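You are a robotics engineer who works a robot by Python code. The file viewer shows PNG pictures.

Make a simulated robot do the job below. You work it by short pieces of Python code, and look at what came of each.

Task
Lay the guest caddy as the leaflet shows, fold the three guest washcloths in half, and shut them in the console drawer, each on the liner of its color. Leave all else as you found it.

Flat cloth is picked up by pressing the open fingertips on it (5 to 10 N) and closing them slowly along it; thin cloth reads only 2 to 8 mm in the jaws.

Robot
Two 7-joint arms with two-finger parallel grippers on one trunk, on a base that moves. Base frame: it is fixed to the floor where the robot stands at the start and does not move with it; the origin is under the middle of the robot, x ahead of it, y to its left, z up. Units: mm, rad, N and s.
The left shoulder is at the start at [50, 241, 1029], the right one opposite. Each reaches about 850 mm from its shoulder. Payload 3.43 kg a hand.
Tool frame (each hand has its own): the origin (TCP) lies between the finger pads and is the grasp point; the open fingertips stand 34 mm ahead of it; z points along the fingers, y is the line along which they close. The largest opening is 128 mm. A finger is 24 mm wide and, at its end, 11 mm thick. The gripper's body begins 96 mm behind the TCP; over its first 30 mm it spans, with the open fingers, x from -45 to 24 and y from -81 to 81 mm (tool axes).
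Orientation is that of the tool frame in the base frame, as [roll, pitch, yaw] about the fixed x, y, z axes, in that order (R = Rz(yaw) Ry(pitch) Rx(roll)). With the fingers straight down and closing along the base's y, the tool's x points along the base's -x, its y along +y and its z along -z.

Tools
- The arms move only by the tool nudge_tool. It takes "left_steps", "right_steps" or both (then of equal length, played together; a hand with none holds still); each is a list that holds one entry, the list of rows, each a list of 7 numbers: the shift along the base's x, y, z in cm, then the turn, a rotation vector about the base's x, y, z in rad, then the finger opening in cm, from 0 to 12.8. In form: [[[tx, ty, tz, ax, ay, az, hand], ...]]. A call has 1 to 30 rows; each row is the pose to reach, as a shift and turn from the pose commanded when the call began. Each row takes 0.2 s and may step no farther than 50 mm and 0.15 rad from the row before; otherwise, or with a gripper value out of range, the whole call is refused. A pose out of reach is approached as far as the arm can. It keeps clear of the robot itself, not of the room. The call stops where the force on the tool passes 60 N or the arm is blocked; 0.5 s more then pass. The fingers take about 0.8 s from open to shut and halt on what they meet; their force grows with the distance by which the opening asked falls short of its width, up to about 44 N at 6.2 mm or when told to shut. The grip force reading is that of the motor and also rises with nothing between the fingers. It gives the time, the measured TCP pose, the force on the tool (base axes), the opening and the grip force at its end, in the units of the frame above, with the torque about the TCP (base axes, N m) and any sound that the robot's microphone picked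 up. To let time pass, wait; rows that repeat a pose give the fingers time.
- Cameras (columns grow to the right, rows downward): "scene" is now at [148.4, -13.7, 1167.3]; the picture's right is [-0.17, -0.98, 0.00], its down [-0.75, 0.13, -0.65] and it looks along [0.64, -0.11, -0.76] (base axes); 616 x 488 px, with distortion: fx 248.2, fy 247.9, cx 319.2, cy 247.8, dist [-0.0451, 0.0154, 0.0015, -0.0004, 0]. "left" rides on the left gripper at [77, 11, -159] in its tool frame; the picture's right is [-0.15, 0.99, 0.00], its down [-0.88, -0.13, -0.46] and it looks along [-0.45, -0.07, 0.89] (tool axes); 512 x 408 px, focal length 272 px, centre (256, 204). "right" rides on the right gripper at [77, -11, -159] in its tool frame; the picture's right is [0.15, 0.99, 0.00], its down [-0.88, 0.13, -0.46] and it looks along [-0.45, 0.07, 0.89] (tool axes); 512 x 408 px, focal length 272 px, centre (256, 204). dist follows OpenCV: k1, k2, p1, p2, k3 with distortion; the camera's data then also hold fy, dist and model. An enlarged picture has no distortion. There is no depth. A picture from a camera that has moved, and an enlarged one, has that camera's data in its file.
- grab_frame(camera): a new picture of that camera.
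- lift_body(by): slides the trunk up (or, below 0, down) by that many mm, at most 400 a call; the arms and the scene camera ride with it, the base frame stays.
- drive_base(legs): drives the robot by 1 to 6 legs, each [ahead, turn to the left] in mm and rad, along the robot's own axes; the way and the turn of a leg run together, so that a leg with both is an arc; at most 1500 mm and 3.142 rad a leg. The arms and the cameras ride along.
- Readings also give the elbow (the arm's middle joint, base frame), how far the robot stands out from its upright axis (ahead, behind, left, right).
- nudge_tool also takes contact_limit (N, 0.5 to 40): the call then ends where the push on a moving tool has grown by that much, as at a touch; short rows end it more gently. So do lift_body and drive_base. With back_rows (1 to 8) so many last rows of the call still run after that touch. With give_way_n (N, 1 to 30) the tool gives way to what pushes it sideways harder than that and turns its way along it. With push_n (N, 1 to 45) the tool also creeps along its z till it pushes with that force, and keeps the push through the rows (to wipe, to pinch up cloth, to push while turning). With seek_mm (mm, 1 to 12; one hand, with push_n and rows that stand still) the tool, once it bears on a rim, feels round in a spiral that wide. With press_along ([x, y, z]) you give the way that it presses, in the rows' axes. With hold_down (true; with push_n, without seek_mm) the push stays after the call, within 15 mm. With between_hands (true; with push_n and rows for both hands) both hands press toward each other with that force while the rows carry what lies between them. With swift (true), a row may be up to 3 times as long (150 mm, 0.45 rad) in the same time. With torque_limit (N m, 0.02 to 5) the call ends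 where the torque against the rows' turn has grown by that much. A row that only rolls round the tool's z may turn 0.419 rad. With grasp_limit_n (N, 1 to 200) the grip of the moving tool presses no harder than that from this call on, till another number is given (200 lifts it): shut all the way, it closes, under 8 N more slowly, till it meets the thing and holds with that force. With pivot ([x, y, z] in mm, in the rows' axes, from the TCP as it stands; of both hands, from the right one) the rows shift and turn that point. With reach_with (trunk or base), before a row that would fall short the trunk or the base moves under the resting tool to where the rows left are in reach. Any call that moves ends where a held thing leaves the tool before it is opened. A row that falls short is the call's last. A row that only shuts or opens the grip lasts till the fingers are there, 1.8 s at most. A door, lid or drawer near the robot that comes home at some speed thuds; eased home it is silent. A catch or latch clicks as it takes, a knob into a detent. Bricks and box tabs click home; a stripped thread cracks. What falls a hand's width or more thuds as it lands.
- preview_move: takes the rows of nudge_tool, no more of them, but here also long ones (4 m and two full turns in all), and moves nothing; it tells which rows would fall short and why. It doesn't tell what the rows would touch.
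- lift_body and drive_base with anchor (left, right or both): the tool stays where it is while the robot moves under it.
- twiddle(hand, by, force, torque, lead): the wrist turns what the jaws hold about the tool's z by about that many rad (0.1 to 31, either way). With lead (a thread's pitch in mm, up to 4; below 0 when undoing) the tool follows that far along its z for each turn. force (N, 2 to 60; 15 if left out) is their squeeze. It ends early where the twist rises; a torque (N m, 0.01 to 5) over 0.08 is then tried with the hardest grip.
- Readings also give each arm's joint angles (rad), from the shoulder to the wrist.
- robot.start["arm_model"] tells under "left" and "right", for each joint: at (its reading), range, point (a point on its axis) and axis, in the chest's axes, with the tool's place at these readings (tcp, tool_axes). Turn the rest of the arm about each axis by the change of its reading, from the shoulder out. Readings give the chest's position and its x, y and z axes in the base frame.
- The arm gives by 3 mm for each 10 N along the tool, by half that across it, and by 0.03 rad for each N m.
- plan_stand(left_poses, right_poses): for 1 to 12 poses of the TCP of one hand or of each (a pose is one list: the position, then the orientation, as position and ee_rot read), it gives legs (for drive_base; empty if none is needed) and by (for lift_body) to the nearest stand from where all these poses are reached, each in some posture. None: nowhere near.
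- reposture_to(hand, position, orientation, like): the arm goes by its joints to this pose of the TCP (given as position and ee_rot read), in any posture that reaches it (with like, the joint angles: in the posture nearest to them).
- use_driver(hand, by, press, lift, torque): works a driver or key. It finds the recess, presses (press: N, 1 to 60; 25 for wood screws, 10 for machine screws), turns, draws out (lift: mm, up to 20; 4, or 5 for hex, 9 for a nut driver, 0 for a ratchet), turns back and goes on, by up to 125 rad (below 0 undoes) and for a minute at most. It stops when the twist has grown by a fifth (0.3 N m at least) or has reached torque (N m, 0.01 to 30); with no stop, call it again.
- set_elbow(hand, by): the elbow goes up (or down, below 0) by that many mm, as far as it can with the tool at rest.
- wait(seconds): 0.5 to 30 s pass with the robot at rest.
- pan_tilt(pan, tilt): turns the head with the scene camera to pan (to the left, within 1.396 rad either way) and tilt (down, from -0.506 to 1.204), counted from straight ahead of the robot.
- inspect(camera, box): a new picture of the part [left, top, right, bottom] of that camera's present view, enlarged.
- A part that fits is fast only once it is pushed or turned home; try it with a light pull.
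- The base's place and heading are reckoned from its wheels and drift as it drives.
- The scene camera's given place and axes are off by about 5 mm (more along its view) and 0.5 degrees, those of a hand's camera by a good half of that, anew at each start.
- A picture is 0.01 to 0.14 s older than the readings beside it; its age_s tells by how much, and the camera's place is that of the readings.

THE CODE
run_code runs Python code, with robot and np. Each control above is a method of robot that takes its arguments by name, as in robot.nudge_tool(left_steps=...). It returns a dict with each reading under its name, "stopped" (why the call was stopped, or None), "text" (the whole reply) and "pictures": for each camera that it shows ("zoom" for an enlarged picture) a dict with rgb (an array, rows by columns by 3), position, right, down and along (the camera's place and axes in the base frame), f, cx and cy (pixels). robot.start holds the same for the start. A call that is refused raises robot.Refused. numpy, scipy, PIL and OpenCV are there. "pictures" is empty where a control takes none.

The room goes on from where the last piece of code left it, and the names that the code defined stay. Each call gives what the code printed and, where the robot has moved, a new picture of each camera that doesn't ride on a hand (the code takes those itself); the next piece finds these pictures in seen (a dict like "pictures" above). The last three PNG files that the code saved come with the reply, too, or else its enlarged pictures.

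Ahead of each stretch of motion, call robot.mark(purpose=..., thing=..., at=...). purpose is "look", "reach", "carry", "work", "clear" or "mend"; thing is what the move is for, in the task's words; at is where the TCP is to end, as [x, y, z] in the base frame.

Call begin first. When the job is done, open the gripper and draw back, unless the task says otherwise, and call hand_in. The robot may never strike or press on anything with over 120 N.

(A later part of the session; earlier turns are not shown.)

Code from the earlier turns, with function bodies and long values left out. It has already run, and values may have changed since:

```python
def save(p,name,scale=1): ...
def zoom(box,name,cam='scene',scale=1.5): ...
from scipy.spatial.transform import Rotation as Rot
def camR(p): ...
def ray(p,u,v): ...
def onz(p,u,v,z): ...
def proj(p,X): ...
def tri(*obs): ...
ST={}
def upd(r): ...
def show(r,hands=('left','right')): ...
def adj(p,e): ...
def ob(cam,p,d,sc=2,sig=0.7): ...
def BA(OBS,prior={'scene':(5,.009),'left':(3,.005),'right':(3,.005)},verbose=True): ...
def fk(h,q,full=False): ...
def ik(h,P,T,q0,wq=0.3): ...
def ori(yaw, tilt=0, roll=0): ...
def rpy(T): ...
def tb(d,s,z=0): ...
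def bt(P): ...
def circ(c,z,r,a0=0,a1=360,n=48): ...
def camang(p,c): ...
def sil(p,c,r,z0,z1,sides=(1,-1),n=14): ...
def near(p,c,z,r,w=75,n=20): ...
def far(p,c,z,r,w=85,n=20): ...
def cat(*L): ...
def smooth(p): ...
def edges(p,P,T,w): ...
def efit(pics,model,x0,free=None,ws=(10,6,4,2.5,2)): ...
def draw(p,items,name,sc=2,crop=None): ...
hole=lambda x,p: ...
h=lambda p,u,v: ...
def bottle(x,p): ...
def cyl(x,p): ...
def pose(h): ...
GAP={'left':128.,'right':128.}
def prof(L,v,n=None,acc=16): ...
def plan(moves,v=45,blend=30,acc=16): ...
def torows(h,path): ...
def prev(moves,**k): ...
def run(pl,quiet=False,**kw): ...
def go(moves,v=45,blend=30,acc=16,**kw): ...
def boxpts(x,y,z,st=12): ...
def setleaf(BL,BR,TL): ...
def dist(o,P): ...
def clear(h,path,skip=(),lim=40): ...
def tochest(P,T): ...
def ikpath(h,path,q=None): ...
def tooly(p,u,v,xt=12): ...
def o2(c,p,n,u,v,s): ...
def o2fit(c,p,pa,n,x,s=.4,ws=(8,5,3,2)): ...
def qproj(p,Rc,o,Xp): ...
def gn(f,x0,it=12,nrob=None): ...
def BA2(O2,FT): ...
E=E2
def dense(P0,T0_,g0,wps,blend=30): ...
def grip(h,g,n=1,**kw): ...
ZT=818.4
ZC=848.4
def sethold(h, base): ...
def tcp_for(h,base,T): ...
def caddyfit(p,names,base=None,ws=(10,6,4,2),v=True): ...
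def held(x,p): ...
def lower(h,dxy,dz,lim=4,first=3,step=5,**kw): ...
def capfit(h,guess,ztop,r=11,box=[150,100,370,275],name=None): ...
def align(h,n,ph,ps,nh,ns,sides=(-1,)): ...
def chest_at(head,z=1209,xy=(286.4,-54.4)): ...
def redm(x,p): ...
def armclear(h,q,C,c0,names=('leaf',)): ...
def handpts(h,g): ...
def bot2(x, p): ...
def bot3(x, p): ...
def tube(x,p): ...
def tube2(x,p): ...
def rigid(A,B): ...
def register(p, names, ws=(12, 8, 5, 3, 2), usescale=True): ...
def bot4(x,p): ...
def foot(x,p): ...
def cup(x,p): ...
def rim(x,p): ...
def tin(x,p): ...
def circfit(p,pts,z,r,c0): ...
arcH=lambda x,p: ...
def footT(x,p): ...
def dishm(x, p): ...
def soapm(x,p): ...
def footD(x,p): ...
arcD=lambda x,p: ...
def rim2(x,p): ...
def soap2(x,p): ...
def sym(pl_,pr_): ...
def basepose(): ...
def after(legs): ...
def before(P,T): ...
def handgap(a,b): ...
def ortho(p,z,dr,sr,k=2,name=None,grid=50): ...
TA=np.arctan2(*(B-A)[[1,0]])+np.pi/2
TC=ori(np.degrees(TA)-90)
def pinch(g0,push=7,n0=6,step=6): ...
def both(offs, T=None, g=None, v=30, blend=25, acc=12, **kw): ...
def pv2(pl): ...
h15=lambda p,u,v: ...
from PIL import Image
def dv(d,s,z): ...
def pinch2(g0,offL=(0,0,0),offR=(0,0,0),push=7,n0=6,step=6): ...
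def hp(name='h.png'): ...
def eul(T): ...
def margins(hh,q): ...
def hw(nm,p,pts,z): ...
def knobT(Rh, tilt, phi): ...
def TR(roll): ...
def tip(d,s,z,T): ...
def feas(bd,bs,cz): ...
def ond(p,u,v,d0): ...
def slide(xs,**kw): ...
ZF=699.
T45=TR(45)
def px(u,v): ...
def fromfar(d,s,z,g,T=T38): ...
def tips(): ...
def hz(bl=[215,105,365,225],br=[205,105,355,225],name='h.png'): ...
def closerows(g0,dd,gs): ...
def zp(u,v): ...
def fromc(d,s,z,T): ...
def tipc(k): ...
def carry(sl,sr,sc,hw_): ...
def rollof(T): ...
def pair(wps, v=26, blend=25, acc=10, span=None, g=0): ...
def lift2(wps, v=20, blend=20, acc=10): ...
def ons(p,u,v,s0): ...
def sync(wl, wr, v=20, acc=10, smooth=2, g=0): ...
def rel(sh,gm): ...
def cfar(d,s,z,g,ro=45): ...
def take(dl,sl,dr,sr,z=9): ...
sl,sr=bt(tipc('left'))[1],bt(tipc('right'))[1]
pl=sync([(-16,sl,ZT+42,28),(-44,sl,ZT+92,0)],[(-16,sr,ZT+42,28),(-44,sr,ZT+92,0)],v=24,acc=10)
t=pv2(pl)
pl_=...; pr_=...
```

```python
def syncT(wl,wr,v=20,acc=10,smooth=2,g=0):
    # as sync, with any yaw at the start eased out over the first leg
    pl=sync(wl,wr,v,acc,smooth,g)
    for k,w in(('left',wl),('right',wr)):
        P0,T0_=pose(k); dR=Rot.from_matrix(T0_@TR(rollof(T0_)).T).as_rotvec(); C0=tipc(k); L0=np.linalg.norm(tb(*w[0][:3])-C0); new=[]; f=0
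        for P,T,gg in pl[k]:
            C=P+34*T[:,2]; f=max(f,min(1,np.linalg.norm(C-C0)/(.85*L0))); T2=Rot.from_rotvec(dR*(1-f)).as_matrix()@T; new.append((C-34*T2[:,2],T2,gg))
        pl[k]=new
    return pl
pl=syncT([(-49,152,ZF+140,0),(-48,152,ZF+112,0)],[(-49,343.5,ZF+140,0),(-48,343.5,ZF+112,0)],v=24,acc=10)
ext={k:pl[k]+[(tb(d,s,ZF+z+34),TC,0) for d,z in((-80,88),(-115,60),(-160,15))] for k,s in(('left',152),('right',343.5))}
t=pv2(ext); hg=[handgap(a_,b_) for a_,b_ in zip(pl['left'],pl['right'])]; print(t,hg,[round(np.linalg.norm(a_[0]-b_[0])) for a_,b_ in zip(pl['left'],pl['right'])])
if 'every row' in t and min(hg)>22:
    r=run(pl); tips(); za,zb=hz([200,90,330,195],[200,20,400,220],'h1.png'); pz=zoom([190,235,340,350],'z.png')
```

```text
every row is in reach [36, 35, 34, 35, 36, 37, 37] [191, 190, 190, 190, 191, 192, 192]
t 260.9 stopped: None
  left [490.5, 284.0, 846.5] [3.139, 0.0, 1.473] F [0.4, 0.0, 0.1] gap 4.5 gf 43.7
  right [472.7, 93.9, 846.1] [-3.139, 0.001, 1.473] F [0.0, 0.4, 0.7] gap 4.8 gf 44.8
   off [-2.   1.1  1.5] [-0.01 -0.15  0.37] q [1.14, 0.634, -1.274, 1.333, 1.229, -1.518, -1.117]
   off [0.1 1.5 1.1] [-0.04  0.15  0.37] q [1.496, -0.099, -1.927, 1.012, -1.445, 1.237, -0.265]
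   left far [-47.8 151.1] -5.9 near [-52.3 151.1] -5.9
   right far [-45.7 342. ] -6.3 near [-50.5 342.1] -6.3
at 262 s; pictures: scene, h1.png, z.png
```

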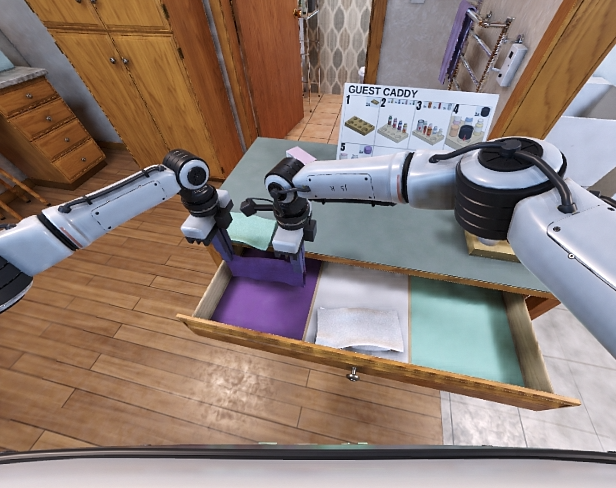

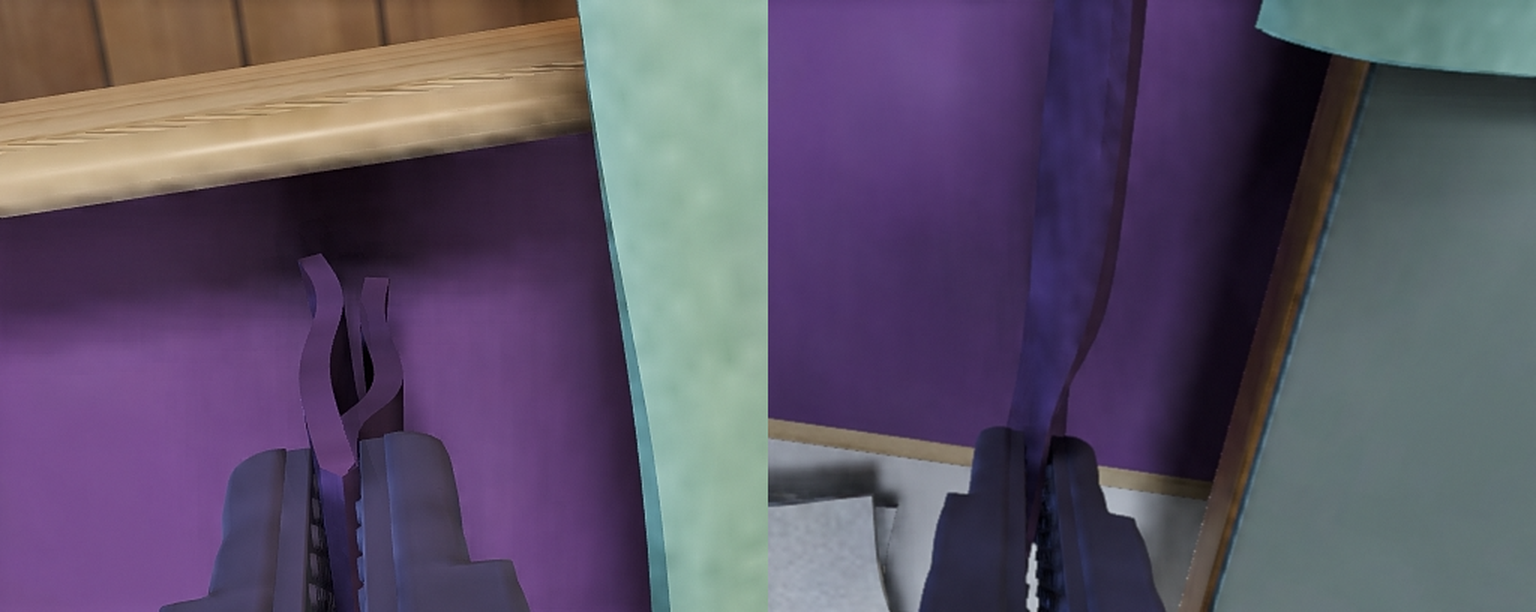

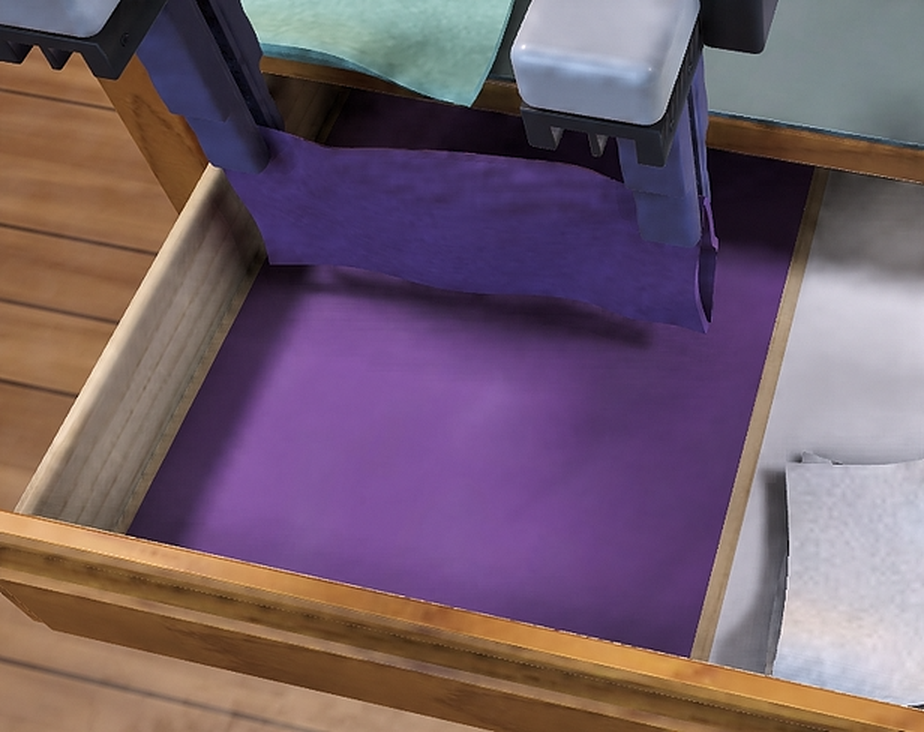

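```python
arc=[(-53,102),(-84,89),(-116,61),(-142,32),(-161,16)]
pl=sync([(d,154,ZF+z,0) for d,z in arc],[(d+1,345.5,ZF+z,0) for d,z in arc],v=17,acc=8)
t=pv2(pl); print(t)
if 'every row' in t:
    r=run(pl); tips(); za,zb=hz([190,90,410,265],[200,60,420,235],'h1.png')
```

```text
every row is in reach
t 264.4 stopped: None
  left [381.6, 292.8, 747.9] [-3.139, 0.001, 1.463] F [-0.1, -0.1, 1.5] gap 4.5 gf 43.6
  right [361.5, 101.3, 748.1] [3.14, -0.002, 1.461] F [0.8, 0.6, 3.6] gap 4.8 gf 44.2
   off [ 1.7  0.1 -1.1] [-0.04  0.15 -0.2 ] q [0.894, 0.85, -1.365, 1.658, 1.101, -1.304, -0.958]
   off [ 0.5 -0.8 -0.9] [ 0.1  -0.1  -0.31] q [1.361, -0.127, -2.079, 1.276, -1.648, 1.056, 0.124]
   left far [-157.2  153.7] -104.5 near [-161.7  153.7] -104.5
   right far [-157.   346.2] -104.3 near [-161.8  346.2] -104.3
at 264 s; pictures: scene, h1.png
```

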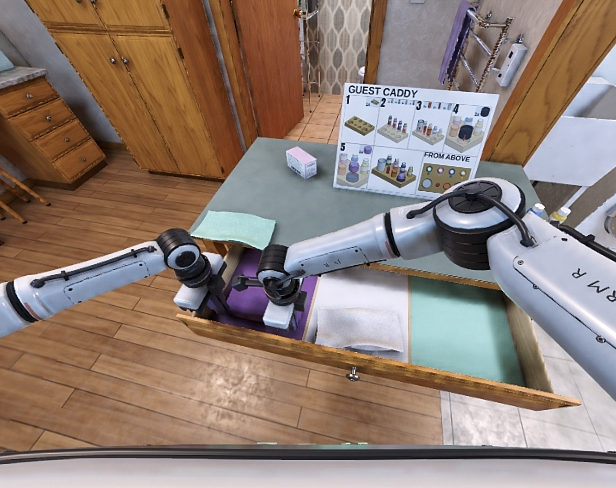

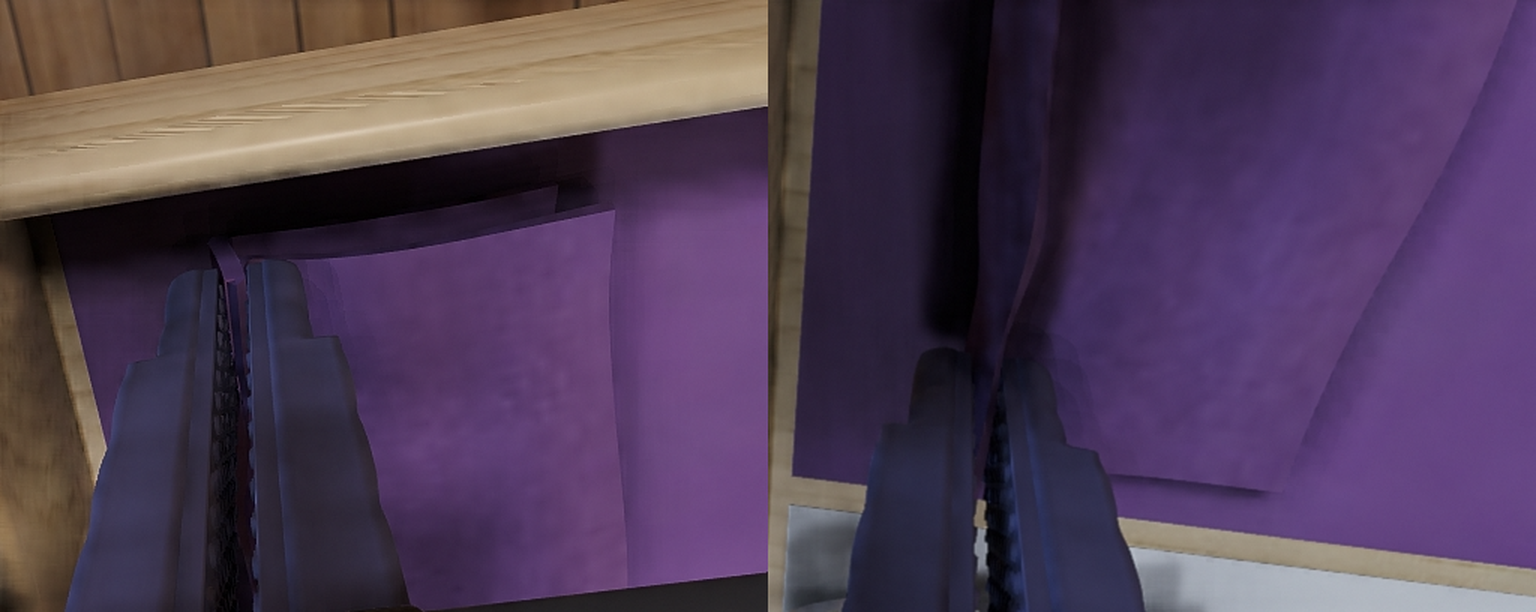

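```python
zl=adj(za,E['left']); zr=adj(zb,E['right'])
print('L top',bt(onz(zl,*zp(613,210),ZF+10)),'L bottom',bt(onz(zl,*zp(557,185),ZF+4)),'L edge',bt(onz(zl,*zp(627,585),ZF+10)))
print('R edge',[bt(onz(zr,*zp(u-768,v),ZF+9)) for u,v in((1290,490),(1370,300),(1450,150),(1520,5))])
zc=robot.inspect(camera='right',box=[240,130,380,235])['pictures']['zoom']
g=np.clip((zc['rgb']/255.)**.7*255*1.2,0,255).astype(np.uint8); Image.fromarray(g).resize((1024,816),Image.LANCZOS).save('r.png')
pz=zoom([235,255,325,335],'z.png')
```

```text
L top [-79.8 143.7] L bottom [-89.9 138.3] L edge [-73.2 246.2]
R edge [array([-79.4, 360.2]), array([-75.9, 313.7]), array([-70.3, 282.3]), array([-66.8, 255.9])]
at 264 s; pictures: r.png, z.png
```

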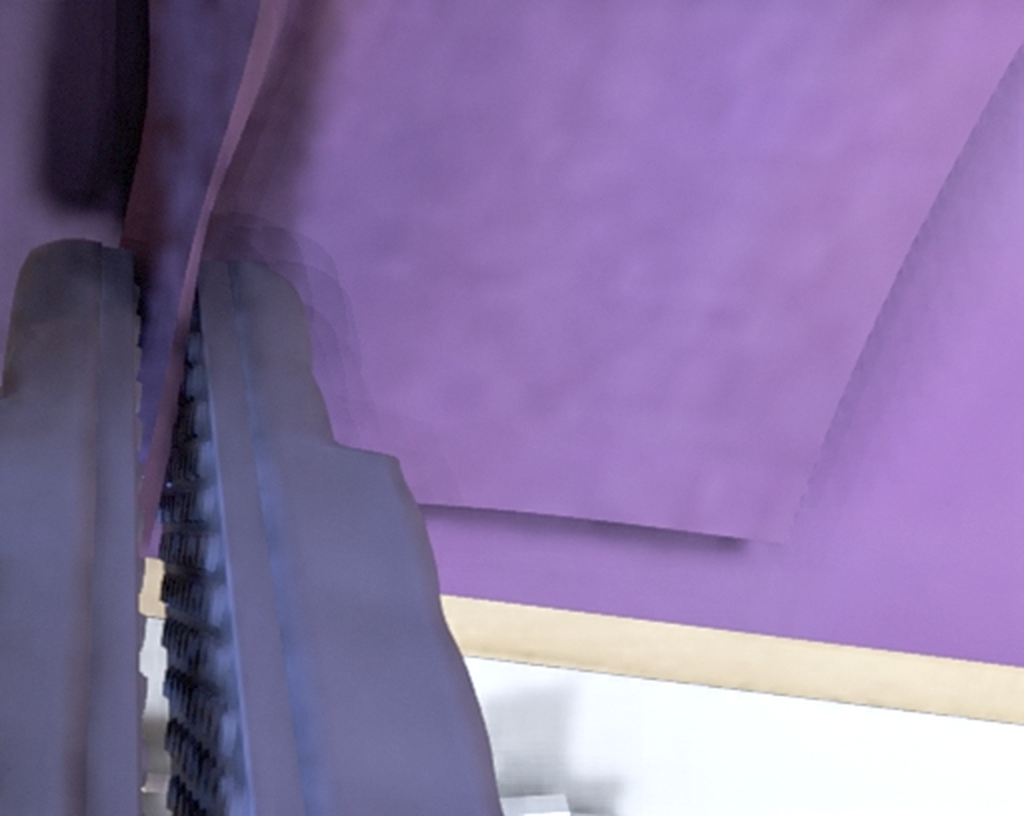

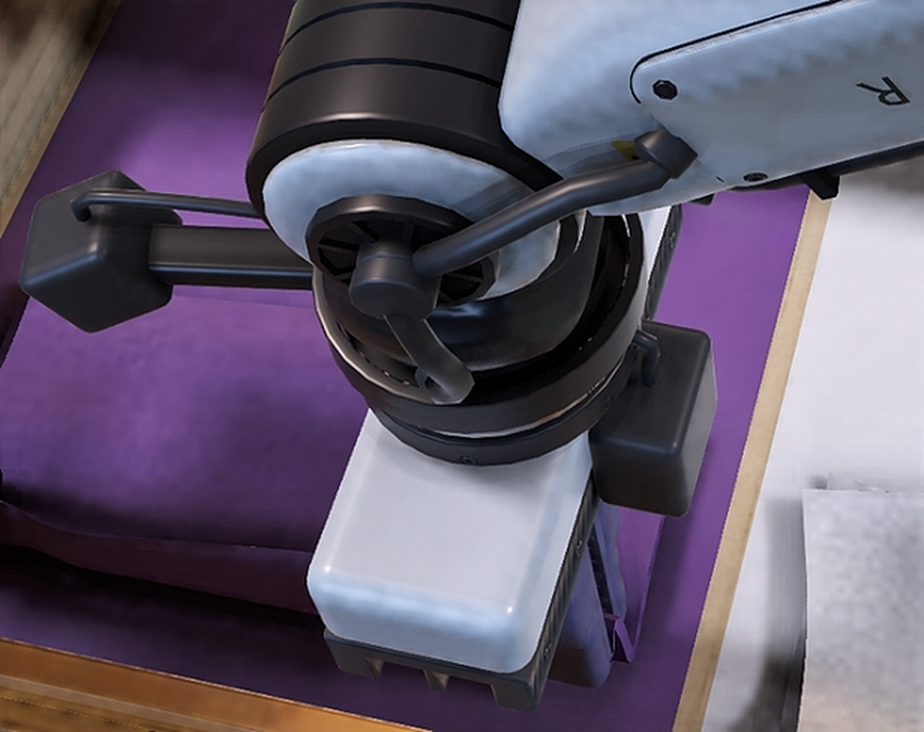

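```python
def rel(sh,gm,top=125): return [[[*(dv(sh*f,0,z)/10).round(4).tolist(),0,0,0,g/10] for f,z,g in((.3,2,14),(.7,4,22),(1,7,gm),(1,16,gm),(.8,36,gm),(.3,66,gm),(0,96,gm),(0,top-9,gm),(0,top,gm))]]
robot.mark(purpose='clear',thing='purple washcloth',at=(pose('left')[0]+dv(0,0,125)).round().tolist())
r=upd(robot.nudge_tool(left_steps=rel(0,28),right_steps=rel(0,28))); GAP['left']=GAP['right']=28; show(r); tips()
za,zb=hz([190,80,390,240],[190,20,420,205],'h1.png')
```

```text
t 266.7 stopped: None
  left [379.9, 292.8, 873.5] [3.141, 0.005, 1.465] F [-0.1, -0.9, 0.6] gap 27.4 gf 0.1
  right [360.7, 100.3, 873.0] [3.138, -0.001, 1.465] F [-0.8, -0.1, -0.7] gap 27.5 gf 0.0
   left far [-147.3  154. ] 21.1 near [-174.7  154. ] 21.1
   right far [-146.2  347.3] 20.6 near [-173.7  347.3] 20.6
at 267 s; pictures: scene, h1.png
```

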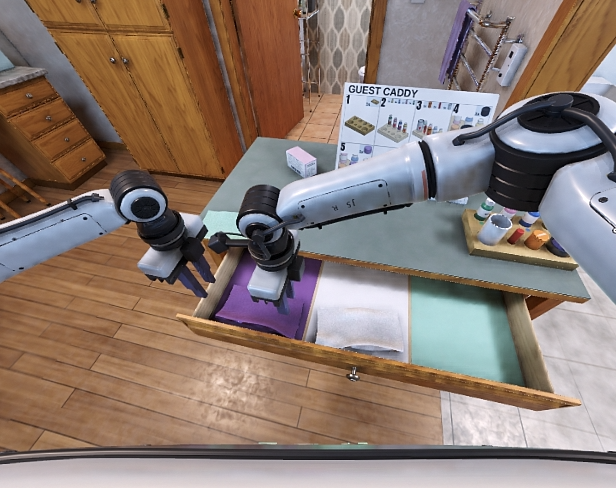

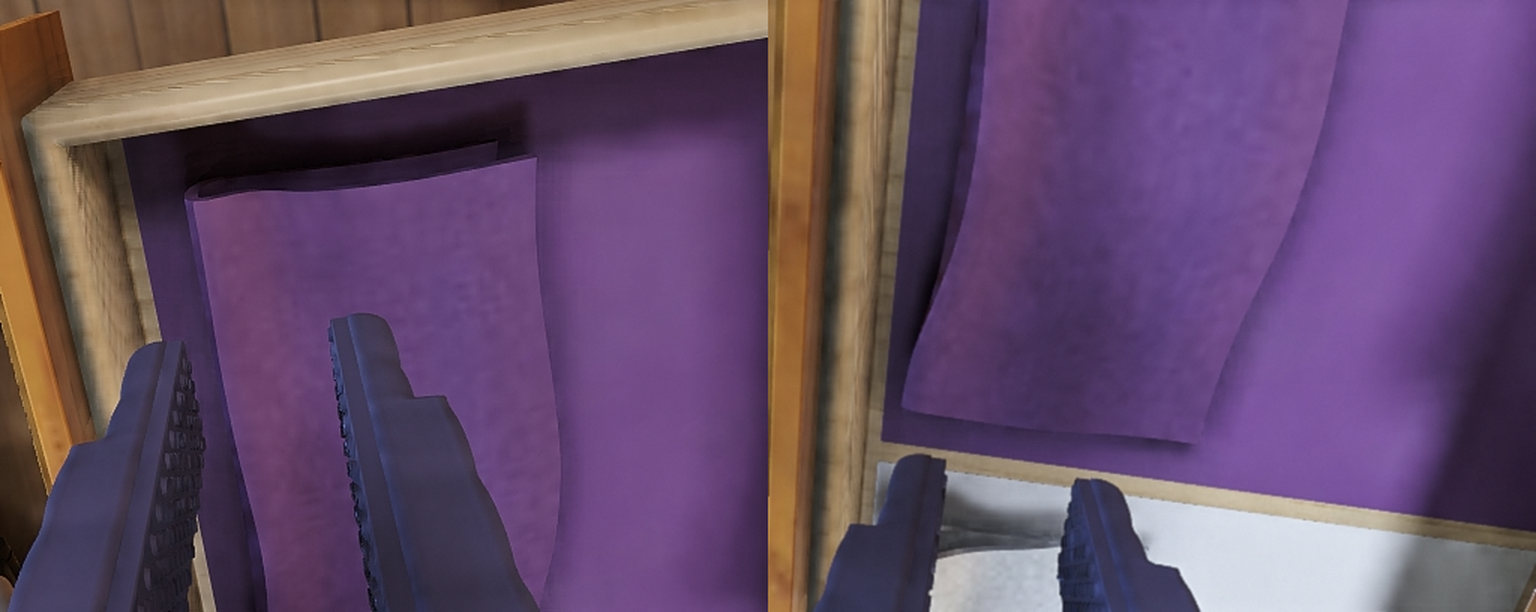

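```python
robot.mark(purpose='reach',thing='mint washcloth',at=fromfar(8,41,ZT+9,5,T45).round().tolist())
r=upd(robot.drive_base(legs=[[0,0.26]])); show(r); print(ST['robot x, y, heading']); tips()
pl_,pr_=hp()
pz=robot.inspect(camera='scene',box=[230,160,480,330])['pictures']['zoom']
im=ortho(adj(pz,E['scene']),ZT,(-60,160),(-30,500),k=2,name='o.png')
```

```text
t 268.1 stopped: None
  left [289.2, 386.8, 873.0] [-3.14, 0.004, 1.724] F [0.1, -0.8, 0.7] gap 27.4 gf 0.0
  right [319.7, 194.0, 874.1] [3.138, -0.002, 1.724] F [0.3, 0.5, 0.6] gap 27.5 gf 0.0
[-19.8, -12.6, 0.366]
   left far [-247.8   66.5] 20.6 near [-274.3   73.4] 20.6
   right far [-197.3  254.8] 21.7 near [-223.8  261.8] 21.7
at 268 s; pictures: scene, h.png, o.png
```

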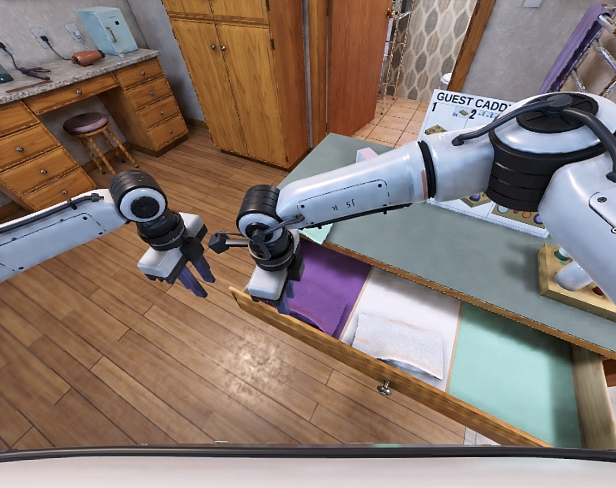

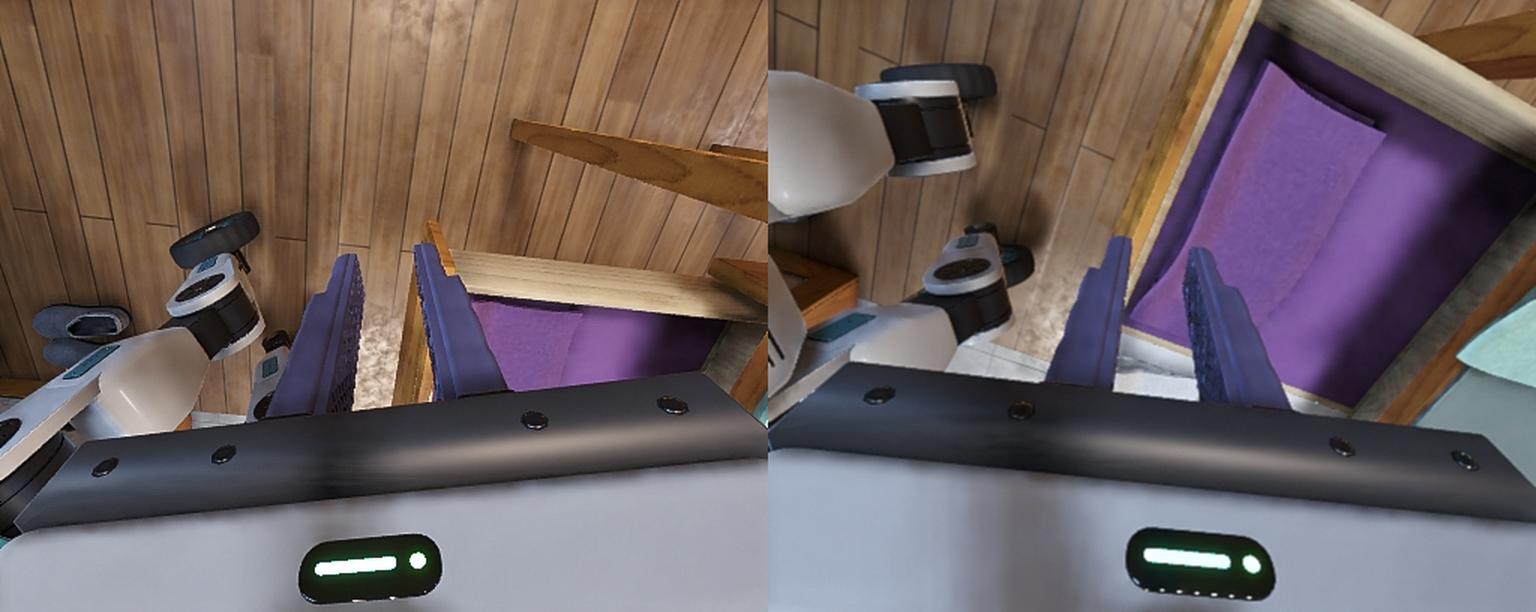

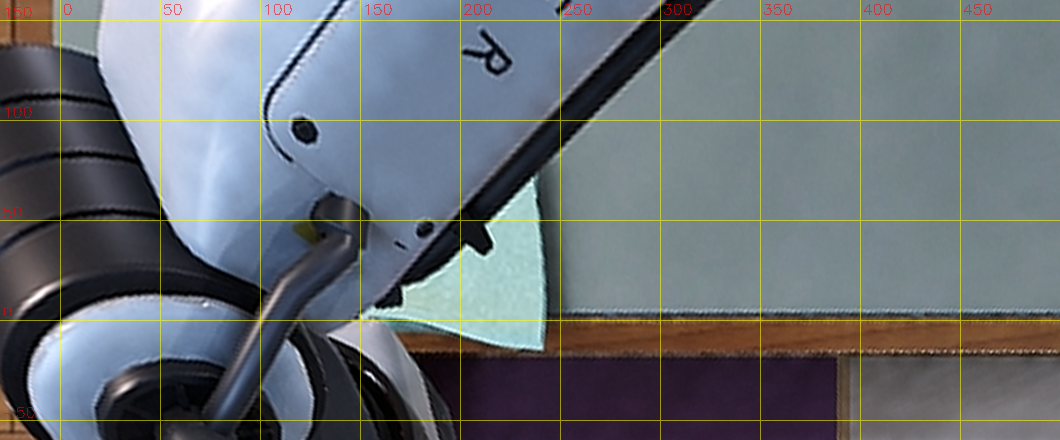

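```python
pl=syncT([(-130,46,ZT+16,25),cfar(-28,39,31,56),cfar(6,39,27,56)],[(-112,238,ZT+16,25),cfar(-26,231,31,56),cfar(8,231,27,56)],v=34,acc=12,g=56)
ext={k:pl[k]+[(fromfar(d,s,ZT+9,g,T45),T45,g) for g in(56,30,5)] for k,d,s in(('left',7,39),('right',10,231))}
t=pv2(ext); hg=[handgap(a_,b_) for a_,b_ in zip(pl['left'],pl['right'])]; print(t,hg)
if 'every row' in t and min(hg)>22:
    r=run(pl); tips(); za,zb=hz([180,70,400,245],[180,70,400,245],'h1.png')
```

```text
every row is in reach [41, 40, 38, 37, 37, 37, 37, 37, 37, 37]
t 270.6 stopped: None
  left [513.3, 392.6, 848.3] [2.36, -0.006, 1.465] F [0.1, 1.1, 0.3] gap 55.6 gf 0.1
  right [496.1, 203.3, 849.1] [2.358, 0.0, 1.465] F [-0.3, 0.9, 0.7] gap 55.6 gf 0.1
   off [-1.1 -1.6 -1.3] [ 0.36  0.18 -0.08] q [0.927, 0.721, -1.196, 1.447, 0.888, -0.679, -1.258]
   off [-0.3  0.3 -0.5] [ 0.01  0.1  -0.09] q [1.471, -0.211, -2.126, 1.19, -2.213, 1.391, 0.578]
   left far [ 4.9 40.7] 25.3 near [-34.6  40.5] -13.8
   right far [  7.5 230.8] 26.2 near [-31.9 230.8] -13.0
at 271 s; pictures: scene, h1.png
```

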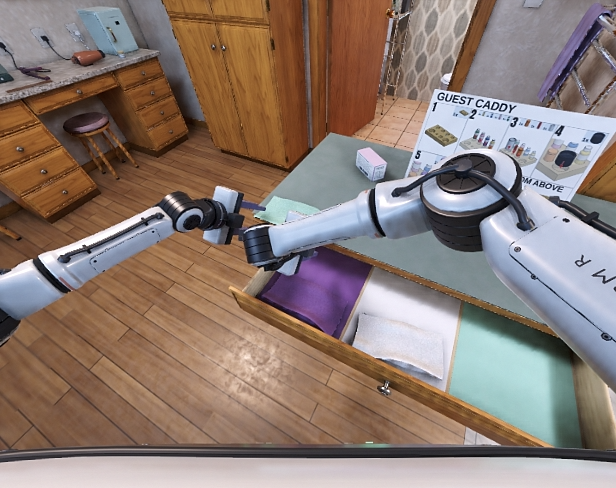

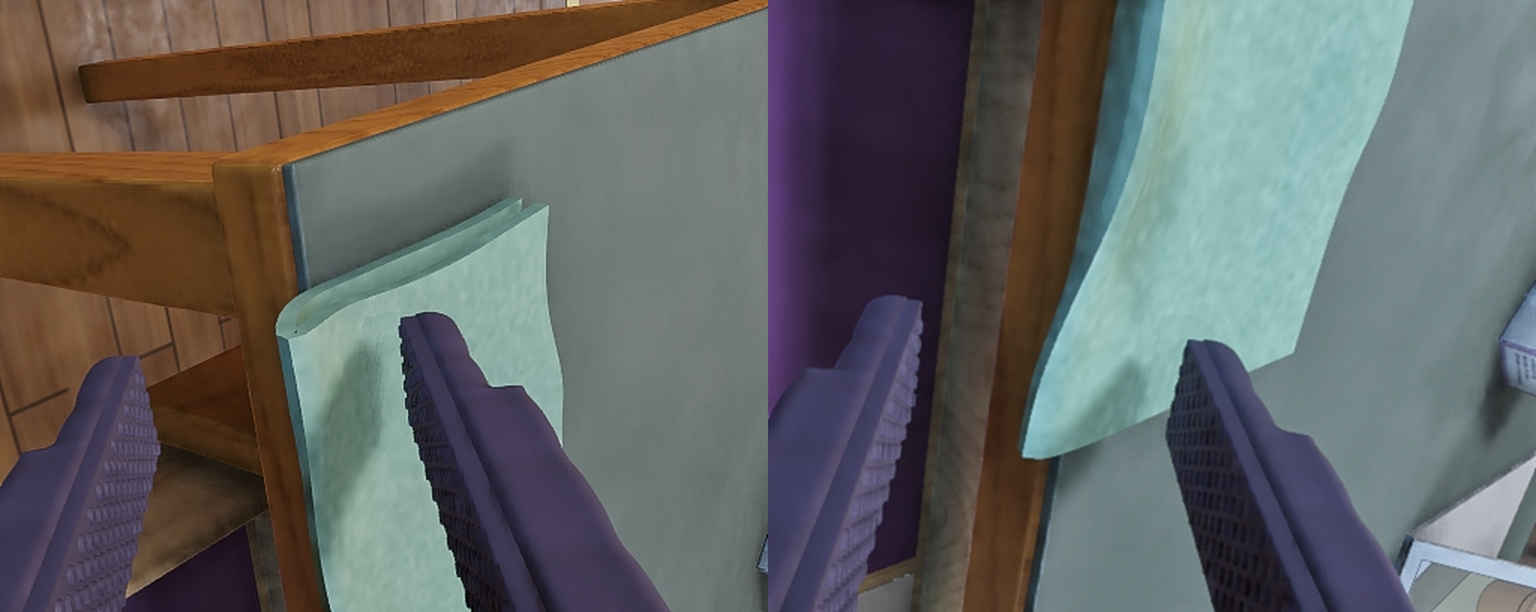

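```python
zl=adj(za,E['left']); zr=adj(zb,E['right'])
print('edge L',bt(onz(zl,*zp(286,170),ZT)),bt(onz(zl,*zp(300,285),ZT)))
print('edge R',bt(onz(zr,*zp(1055-768,465),ZT)),bt(onz(zr,*zp(1035-768,600),ZT)))
for z in(8,12,16): print(z,'L apex',bt(onz(zl,*zp(280,336),ZT+z)),'R apex',bt(onz(zr,*zp(1022-768,457),ZT+z)))
print('L corners',bt(onz(zl,*zp(521,198),ZT+4)),bt(onz(zl,*zp(548,204),ZT+10)),'R',bt(onz(zr,*zp(1294-768,353),ZT+10)))
```

```text
edge L [ 5. -2.] [ 4.4 23.4]
edge R [  8.1 261. ] [  9.8 303. ]
8 L apex [-11.5  29. ] R apex [-13.5 249.6]
12 L apex [-15.2  27.1] R apex [-17.9 246.6]
16 L apex [-18.9  25.3] R apex [-22.4 243.6]
L corners [89.7 24.9] [93.6 27.3] R [ 96.3 241.7]
at 271 s; pictures: none, as the robot has not moved
```

```python
pl=take(8,40,10.5,232)
r=run(pl,grasp_limit_n=200); tips(); za,zb=hz([180,70,400,245],[180,70,400,245],'h1.png')
```

```text
t 272.7 stopped: None
  left [534.0, 390.0, 852.6] [2.348, 0.006, 1.464] F [-2.3, -0.3, 2.5] gap 7.1 gf 6.0
  right [515.9, 200.2, 851.5] [2.345, -0.002, 1.463] F [-0.8, -1.3, 5.2] gap 5.0 gf 41.0
   off [ 0.1 -1.2  3.3] [-0.39 -0.43 -0.14] q [0.956, 0.665, -1.197, 1.358, 0.934, -0.663, -1.311]
   off [-0.5  0.3  2.2] [ 0.05 -0.65 -0.2 ] q [1.452, -0.183, -2.098, 1.154, -2.251, 1.379, 0.532]
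   left far [ 8.8 41.3] 12.9 near [ 3.8 41.4] 7.8
   right far [  9.9 231.8] 11.1 near [  6.4 231.8] 7.5
at 273 s; pictures: scene, h1.png
```

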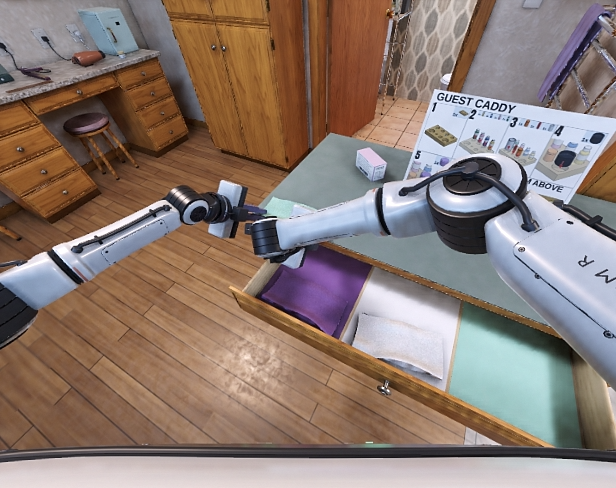

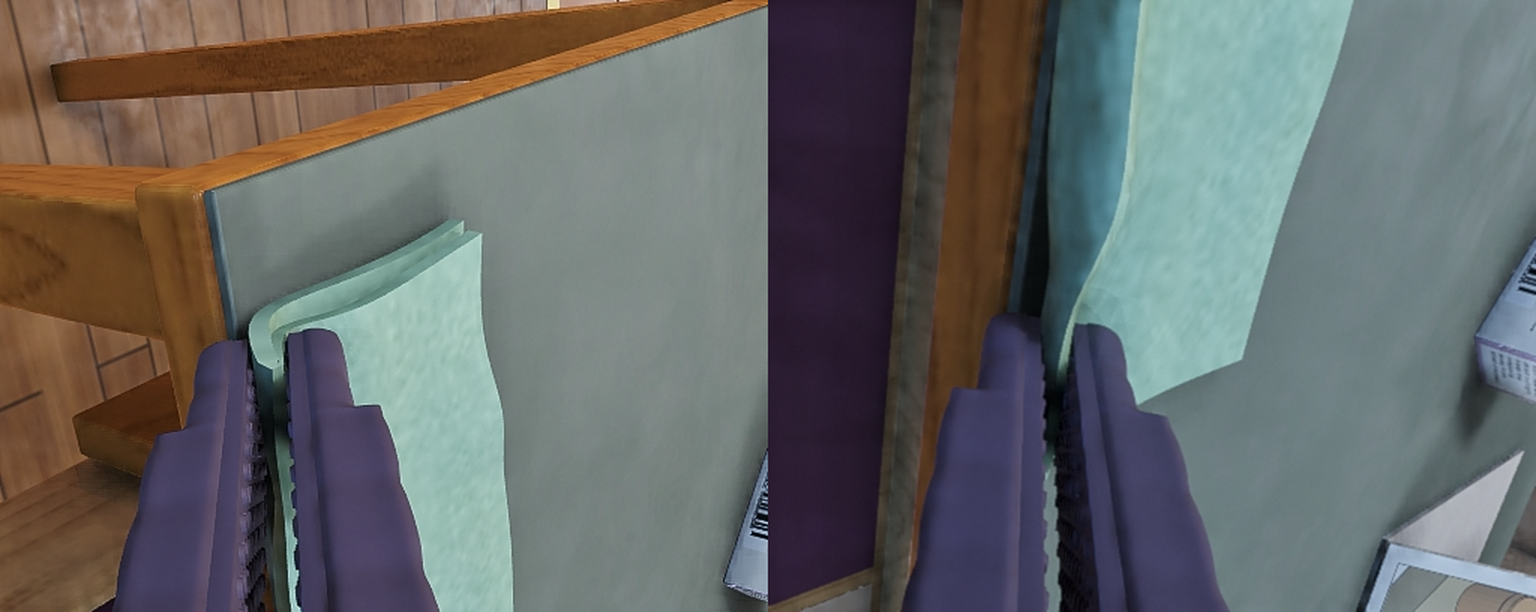

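```python
def pairstate():
    L_,R_=tipc('left'),tipc('right'); C=(L_+R_)/2; e=bt(R_)-bt(L_); yaw=np.degrees(np.arctan2(e[0],e[1]))
    T=pose('left')[1]; ro=np.degrees(np.arccos(np.clip(-T[2,2],-1,1)))
    return np.array([*bt(C),C[2],yaw,ro]),np.linalg.norm(R_-L_)
def rigid(wps,span=None,v=26,acc=10,smooth=2,g=0):
    w0,sp=pairstate(); span=span or sp
    W=np.array([w0]+list(wps),float)
    for _ in range(smooth):
        Q=[W[0]]
        for i in range(len(W)-1):
            if i>0: Q.append(.8*W[i]+.2*W[i+1])
            if i<len(W)-2: Q.append(.2*W[i]+.8*W[i+1])
        Q.append(W[-1]); W=np.array(Q)
    D=np.diff(W,axis=0); seg=np.max([np.linalg.norm(D[:,:3],axis=1)+abs(np.radians(D[:,3]))*span/2,np.hypot(D[:,3],D[:,4])*v/6.5],axis=0); cum=np.r_[0,np.cumsum(seg)]
    out={'left':[],'right':[]}
    for s in prof(cum[-1],v,acc=acc):
        w=np.array([np.interp(s,cum,W[:,j]) for j in range(5)]); Ry=Rot.from_euler('z',w[3],degrees=True).as_matrix(); T=Ry@TR(w[4])
        for k,sg in(('left',-1),('right',1)): out[k].append((tb(*w[:3])+sg*span/2*(Ry@dv(0,1,0))-34*T[:,2],T,g))
    return out
print(pairstate())
pl=rigid([(-20,140,ZT+48,1,36),(-66,257,ZT+118,26,0)],span=189.5,v=28)
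t=pv2(pl); hg=[handgap(a_,b_) for a_,b_ in zip(pl['left'],pl['right'])]; print(t,hg)
for hd in(-19,-22,-25):
    f=chest_at(hd+np.degrees(TA),1205,(-20,-13)); o=[]
    for hh,s in(('left',683),('right',873)):
        q=np.array(ST[hh+'_joint angles'])
        for d,z in((-40,ZF+150),(-160,ZF+50)):
            q,e=ik(hh,*f(tb(d,s,z),TC),q,wq=1.); o.append((round(e,1),margins(hh,q).min(),round(q[3],2)))
    print(hd,o)
if 'every row' in t and min(hg)>22:
    robot.mark(purpose='carry',thing='mint washcloth',at=tb(-160,683,ZF+50).round().tolist())
    r=run(pl); tips(); pl_,pr_=hp()
```

```text
(array([  7.2  , 136.6  , 828.243,   0.541,  45.471]), np.float64(190.498426453353))
every row is in reach [35, 35, 35, 35, 35, 35, 35, 35, 35, 35, 35]
-19 [(np.float64(0.0), np.float64(0.4), np.float64(1.05)), (np.float64(0.0), np.float64(0.41), np.float64(1.28)), (np.float64(0.0), np.float64(0.67), np.float64(1.05)), (np.float64(0.0), np.float64(0.78), np.float64(1.5))]
-22 [(np.float64(0.0), np.float64(0.39), np.float64(1.13)), (np.float64(0.0), np.float64(0.48), np.float64(1.35)), (np.float64(0.0), np.float64(0.65), np.float64(0.96)), (np.float64(0.0), np.float64(0.81), np.float64(1.44))]
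-25 [(np.float64(0.0), np.float64(0.38), np.float64(1.21)), (np.float64(0.0), np.float64(0.49), np.float64(1.4)), (np.float64(0.0), np.float64(0.63), np.float64(0.85)), (np.float64(0.0), np.float64(0.83), np.float64(1.38))]
t 275.5 stopped: None
  left [431.0, 271.8, 968.5] [-3.139, -0.002, 1.924] F [-0.6, -0.3, 0.9] gap 7.1 gf 5.0
  right [495.1, 91.7, 967.3] [-3.133, 0.002, 1.922] F [-0.3, 0.5, -0.7] gap 4.8 gf 40.7
   off [-0.3  2.5 -1.9] [0.06 0.18 0.21] q [1.328, 0.365, -1.206, 1.4, 1.293, -1.798, -0.62]
   off [-1.   0.4 -3.1] [-0.28  0.42  0.1 ] q [1.658, 0.354, -1.712, 1.382, -1.463, 1.482, -0.543]
   left far [-105.   167.8] 116.1 near [-111.3  171. ] 116.1
   right far [-23.6 341. ] 114.9 near [-27.9 343.1] 114.9
at 276 s; pictures: scene, h.png
```

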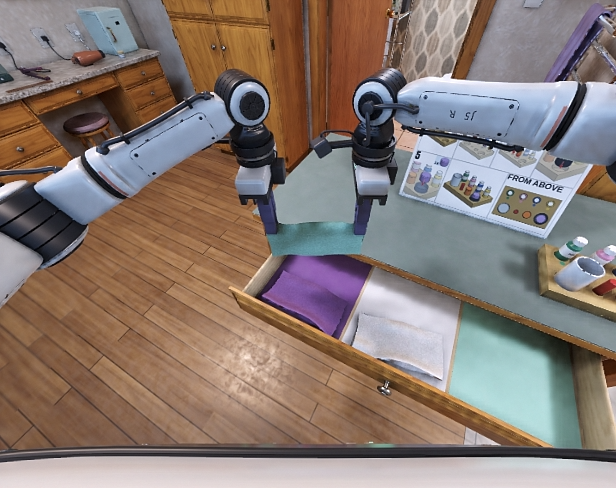

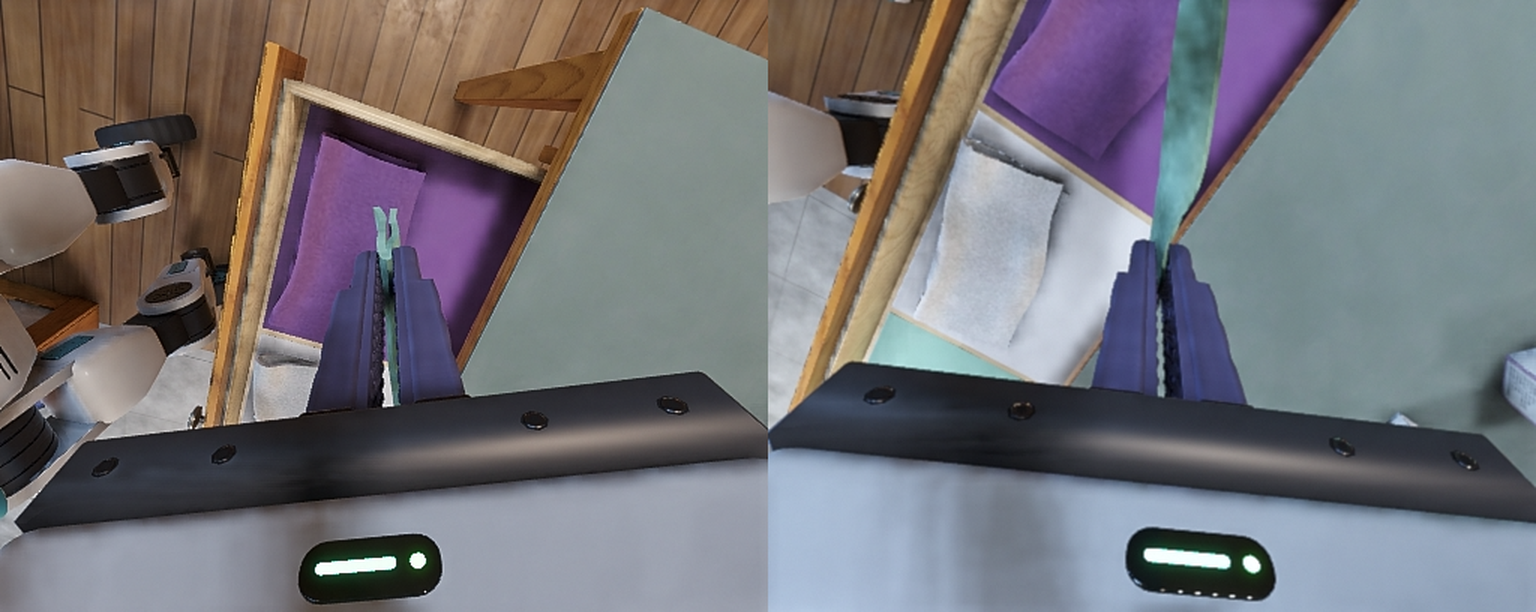

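```python
print(ST['stands out'],ST['right_elbow'],ST['left_elbow'])
r=upd(robot.drive_base(legs=[[0,-0.82]])); show(r); print(ST['robot x, y, heading']); tips()
pl_,pr_=hp()
```

```text
[588.0, 280.0, 406.0, 396.0] [423.1, -197.4, 1229.2] [177.5, 422.6, 1143.6]
t 279.7 stopped: None
  left [496.5, -146.1, 968.5] [-3.139, -0.003, 1.11] F [0.6, -0.4, 0.4] gap 7.1 gf 4.7
  right [410.9, -317.1, 966.5] [-3.128, 0.003, 1.108] F [0.2, 0.6, 0.1] gap 4.8 gf 41.0
[-23.3, -11.2, -0.45]
   left far [  3.9 579.3] 116.1 near [ -2.8 576.9] 116.1
   right far [-64.9 758. ] 114.1 near [-69.4 756.3] 114.1
at 280 s; pictures: scene, h.png
```

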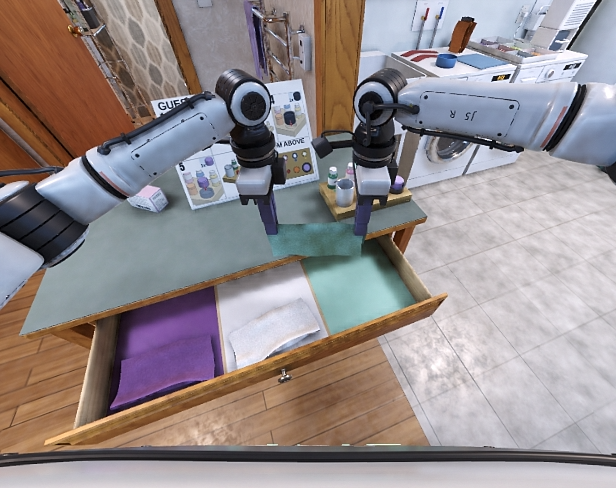

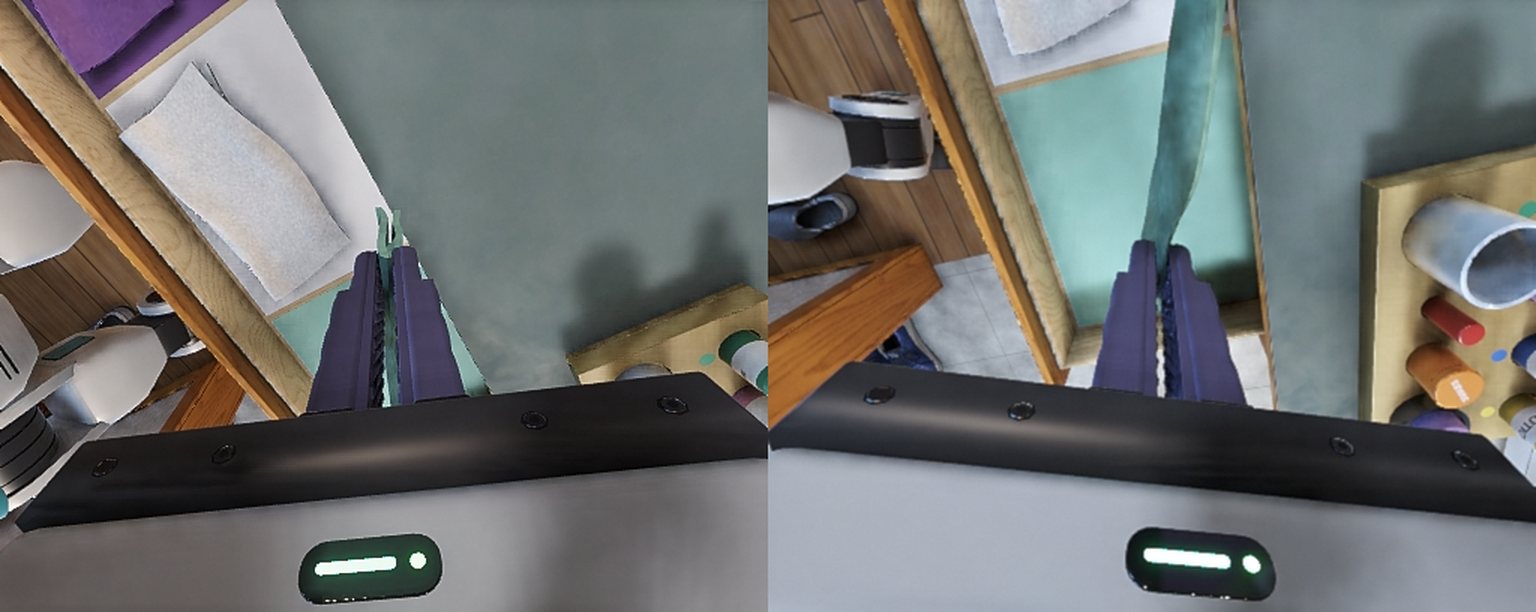

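```python
print('liner left edge',[bt(w) for w in hw('right',pr_,[(999,97),(1165,52)],ZF)],'front edge',[bt(w) for w in hw('right',pr_,[(1000,98),(1076,329)],ZF)],'right edge',[bt(w) for w in hw('right',pr_,[(1076,329),(1256,298)],ZF)])
print('table edge',[bt(w) for w in hw('right',pr_,[(1238,10),(1277,405)],ZT)],[bt(w) for w in hw('left',pl_,[(276,2),(490,393)],ZT)])
print('L cam liner corner',[bt(w) for w in hw('left',pl_,[(271,322),(104,108)],ZF)])
print('white corners',[bt(w) for w in hw('left',pl_,[(192,62),(120,137),(277,299),(349,243)],ZF+10)])
print('caddy front',[bt(w) for w in hw('right',pr_,[(1376,183),(1374,415)],ZC)])
print(pairstate())
```

```text
liner left edge [array([-196.4,  651.4]), array([-37.7, 649.1])] front edge [array([-195.8,  652.4]), array([-199.7,  907.5])] right edge [array([-199.7,  907.5]), array([ 17.8, 909.2])]
table edge [array([  7.3, 646. ]), array([  7.9, 964.2])] [array([  2.8, 427.9]), array([  3.2, 774.6])]
L cam liner corner [array([-200.2,  650.7]), array([-201.7,  384.9])]
white corners [array([-99.9, 399. ]), array([-201.5,  413.3]), array([-170.8,  626.2]), array([-64.1, 608.8])]
caddy front [array([ 79.1, 761. ]), array([ 84.3, 964.2])]
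(array([-33.3  , 667.6  , 933.502, -20.745,   0.227]), np.float64(191.44364063770806))
at 280 s; pictures: none, as the robot has not moved
```

```python
pl=rigid([(-42,750,ZT+100,-3,0),(-35,779,ZT+40,0,0),(-34,779,ZF+107,0,0)],span=190,v=28)
ext={k:pl[k]+[(tb(d,s,ZF+z+34),TC,0) for d,z in((-68,82),(-100,56),(-152,15))] for k,s in(('left',684),('right',874))}
t=pv2(ext); hg=[handgap(a_,b_) for a_,b_ in zip(pl['left'],pl['right'])]; print(t,hg)
if 'every row' in t and min(hg)>22:
    r=run(pl); tips(); za,zb=hz([200,90,330,195],[200,20,400,220],'h1.png'); pz=zoom([290,205,450,335],'z.png')
```

```text
every row is in reach [35, 35, 35, 35, 35, 35, 35, 35, 35, 35, 35]
t 283.2 stopped: None
  left [452.6, -246.3, 839.7] [-3.14, 0.005, 1.464] F [-0.6, -0.8, 0.6] gap 7.1 gf 5.4
  right [431.2, -436.0, 840.7] [-3.137, -0.001, 1.467] F [0.0, -0.5, -0.3] gap 4.8 gf 40.1
   off [ 1.5  1.4 -0.3] [-0.28  0.12 -0.14] q [1.157, 0.017, -1.299, 1.019, 1.087, -1.56, -0.283]
   off [-0.1  0.7  0.7] [0.08 0.26 0.03] q [1.417, 0.372, -1.752, 0.974, -1.557, 1.297, -1.304]
   left far [-29.1 682.6] -12.7 near [-36.2 682.6] -12.7
   right far [-31.9 873.3] -11.7 near [-36.7 873.3] -11.7
at 284 s; pictures: scene, h1.png, z.png
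```

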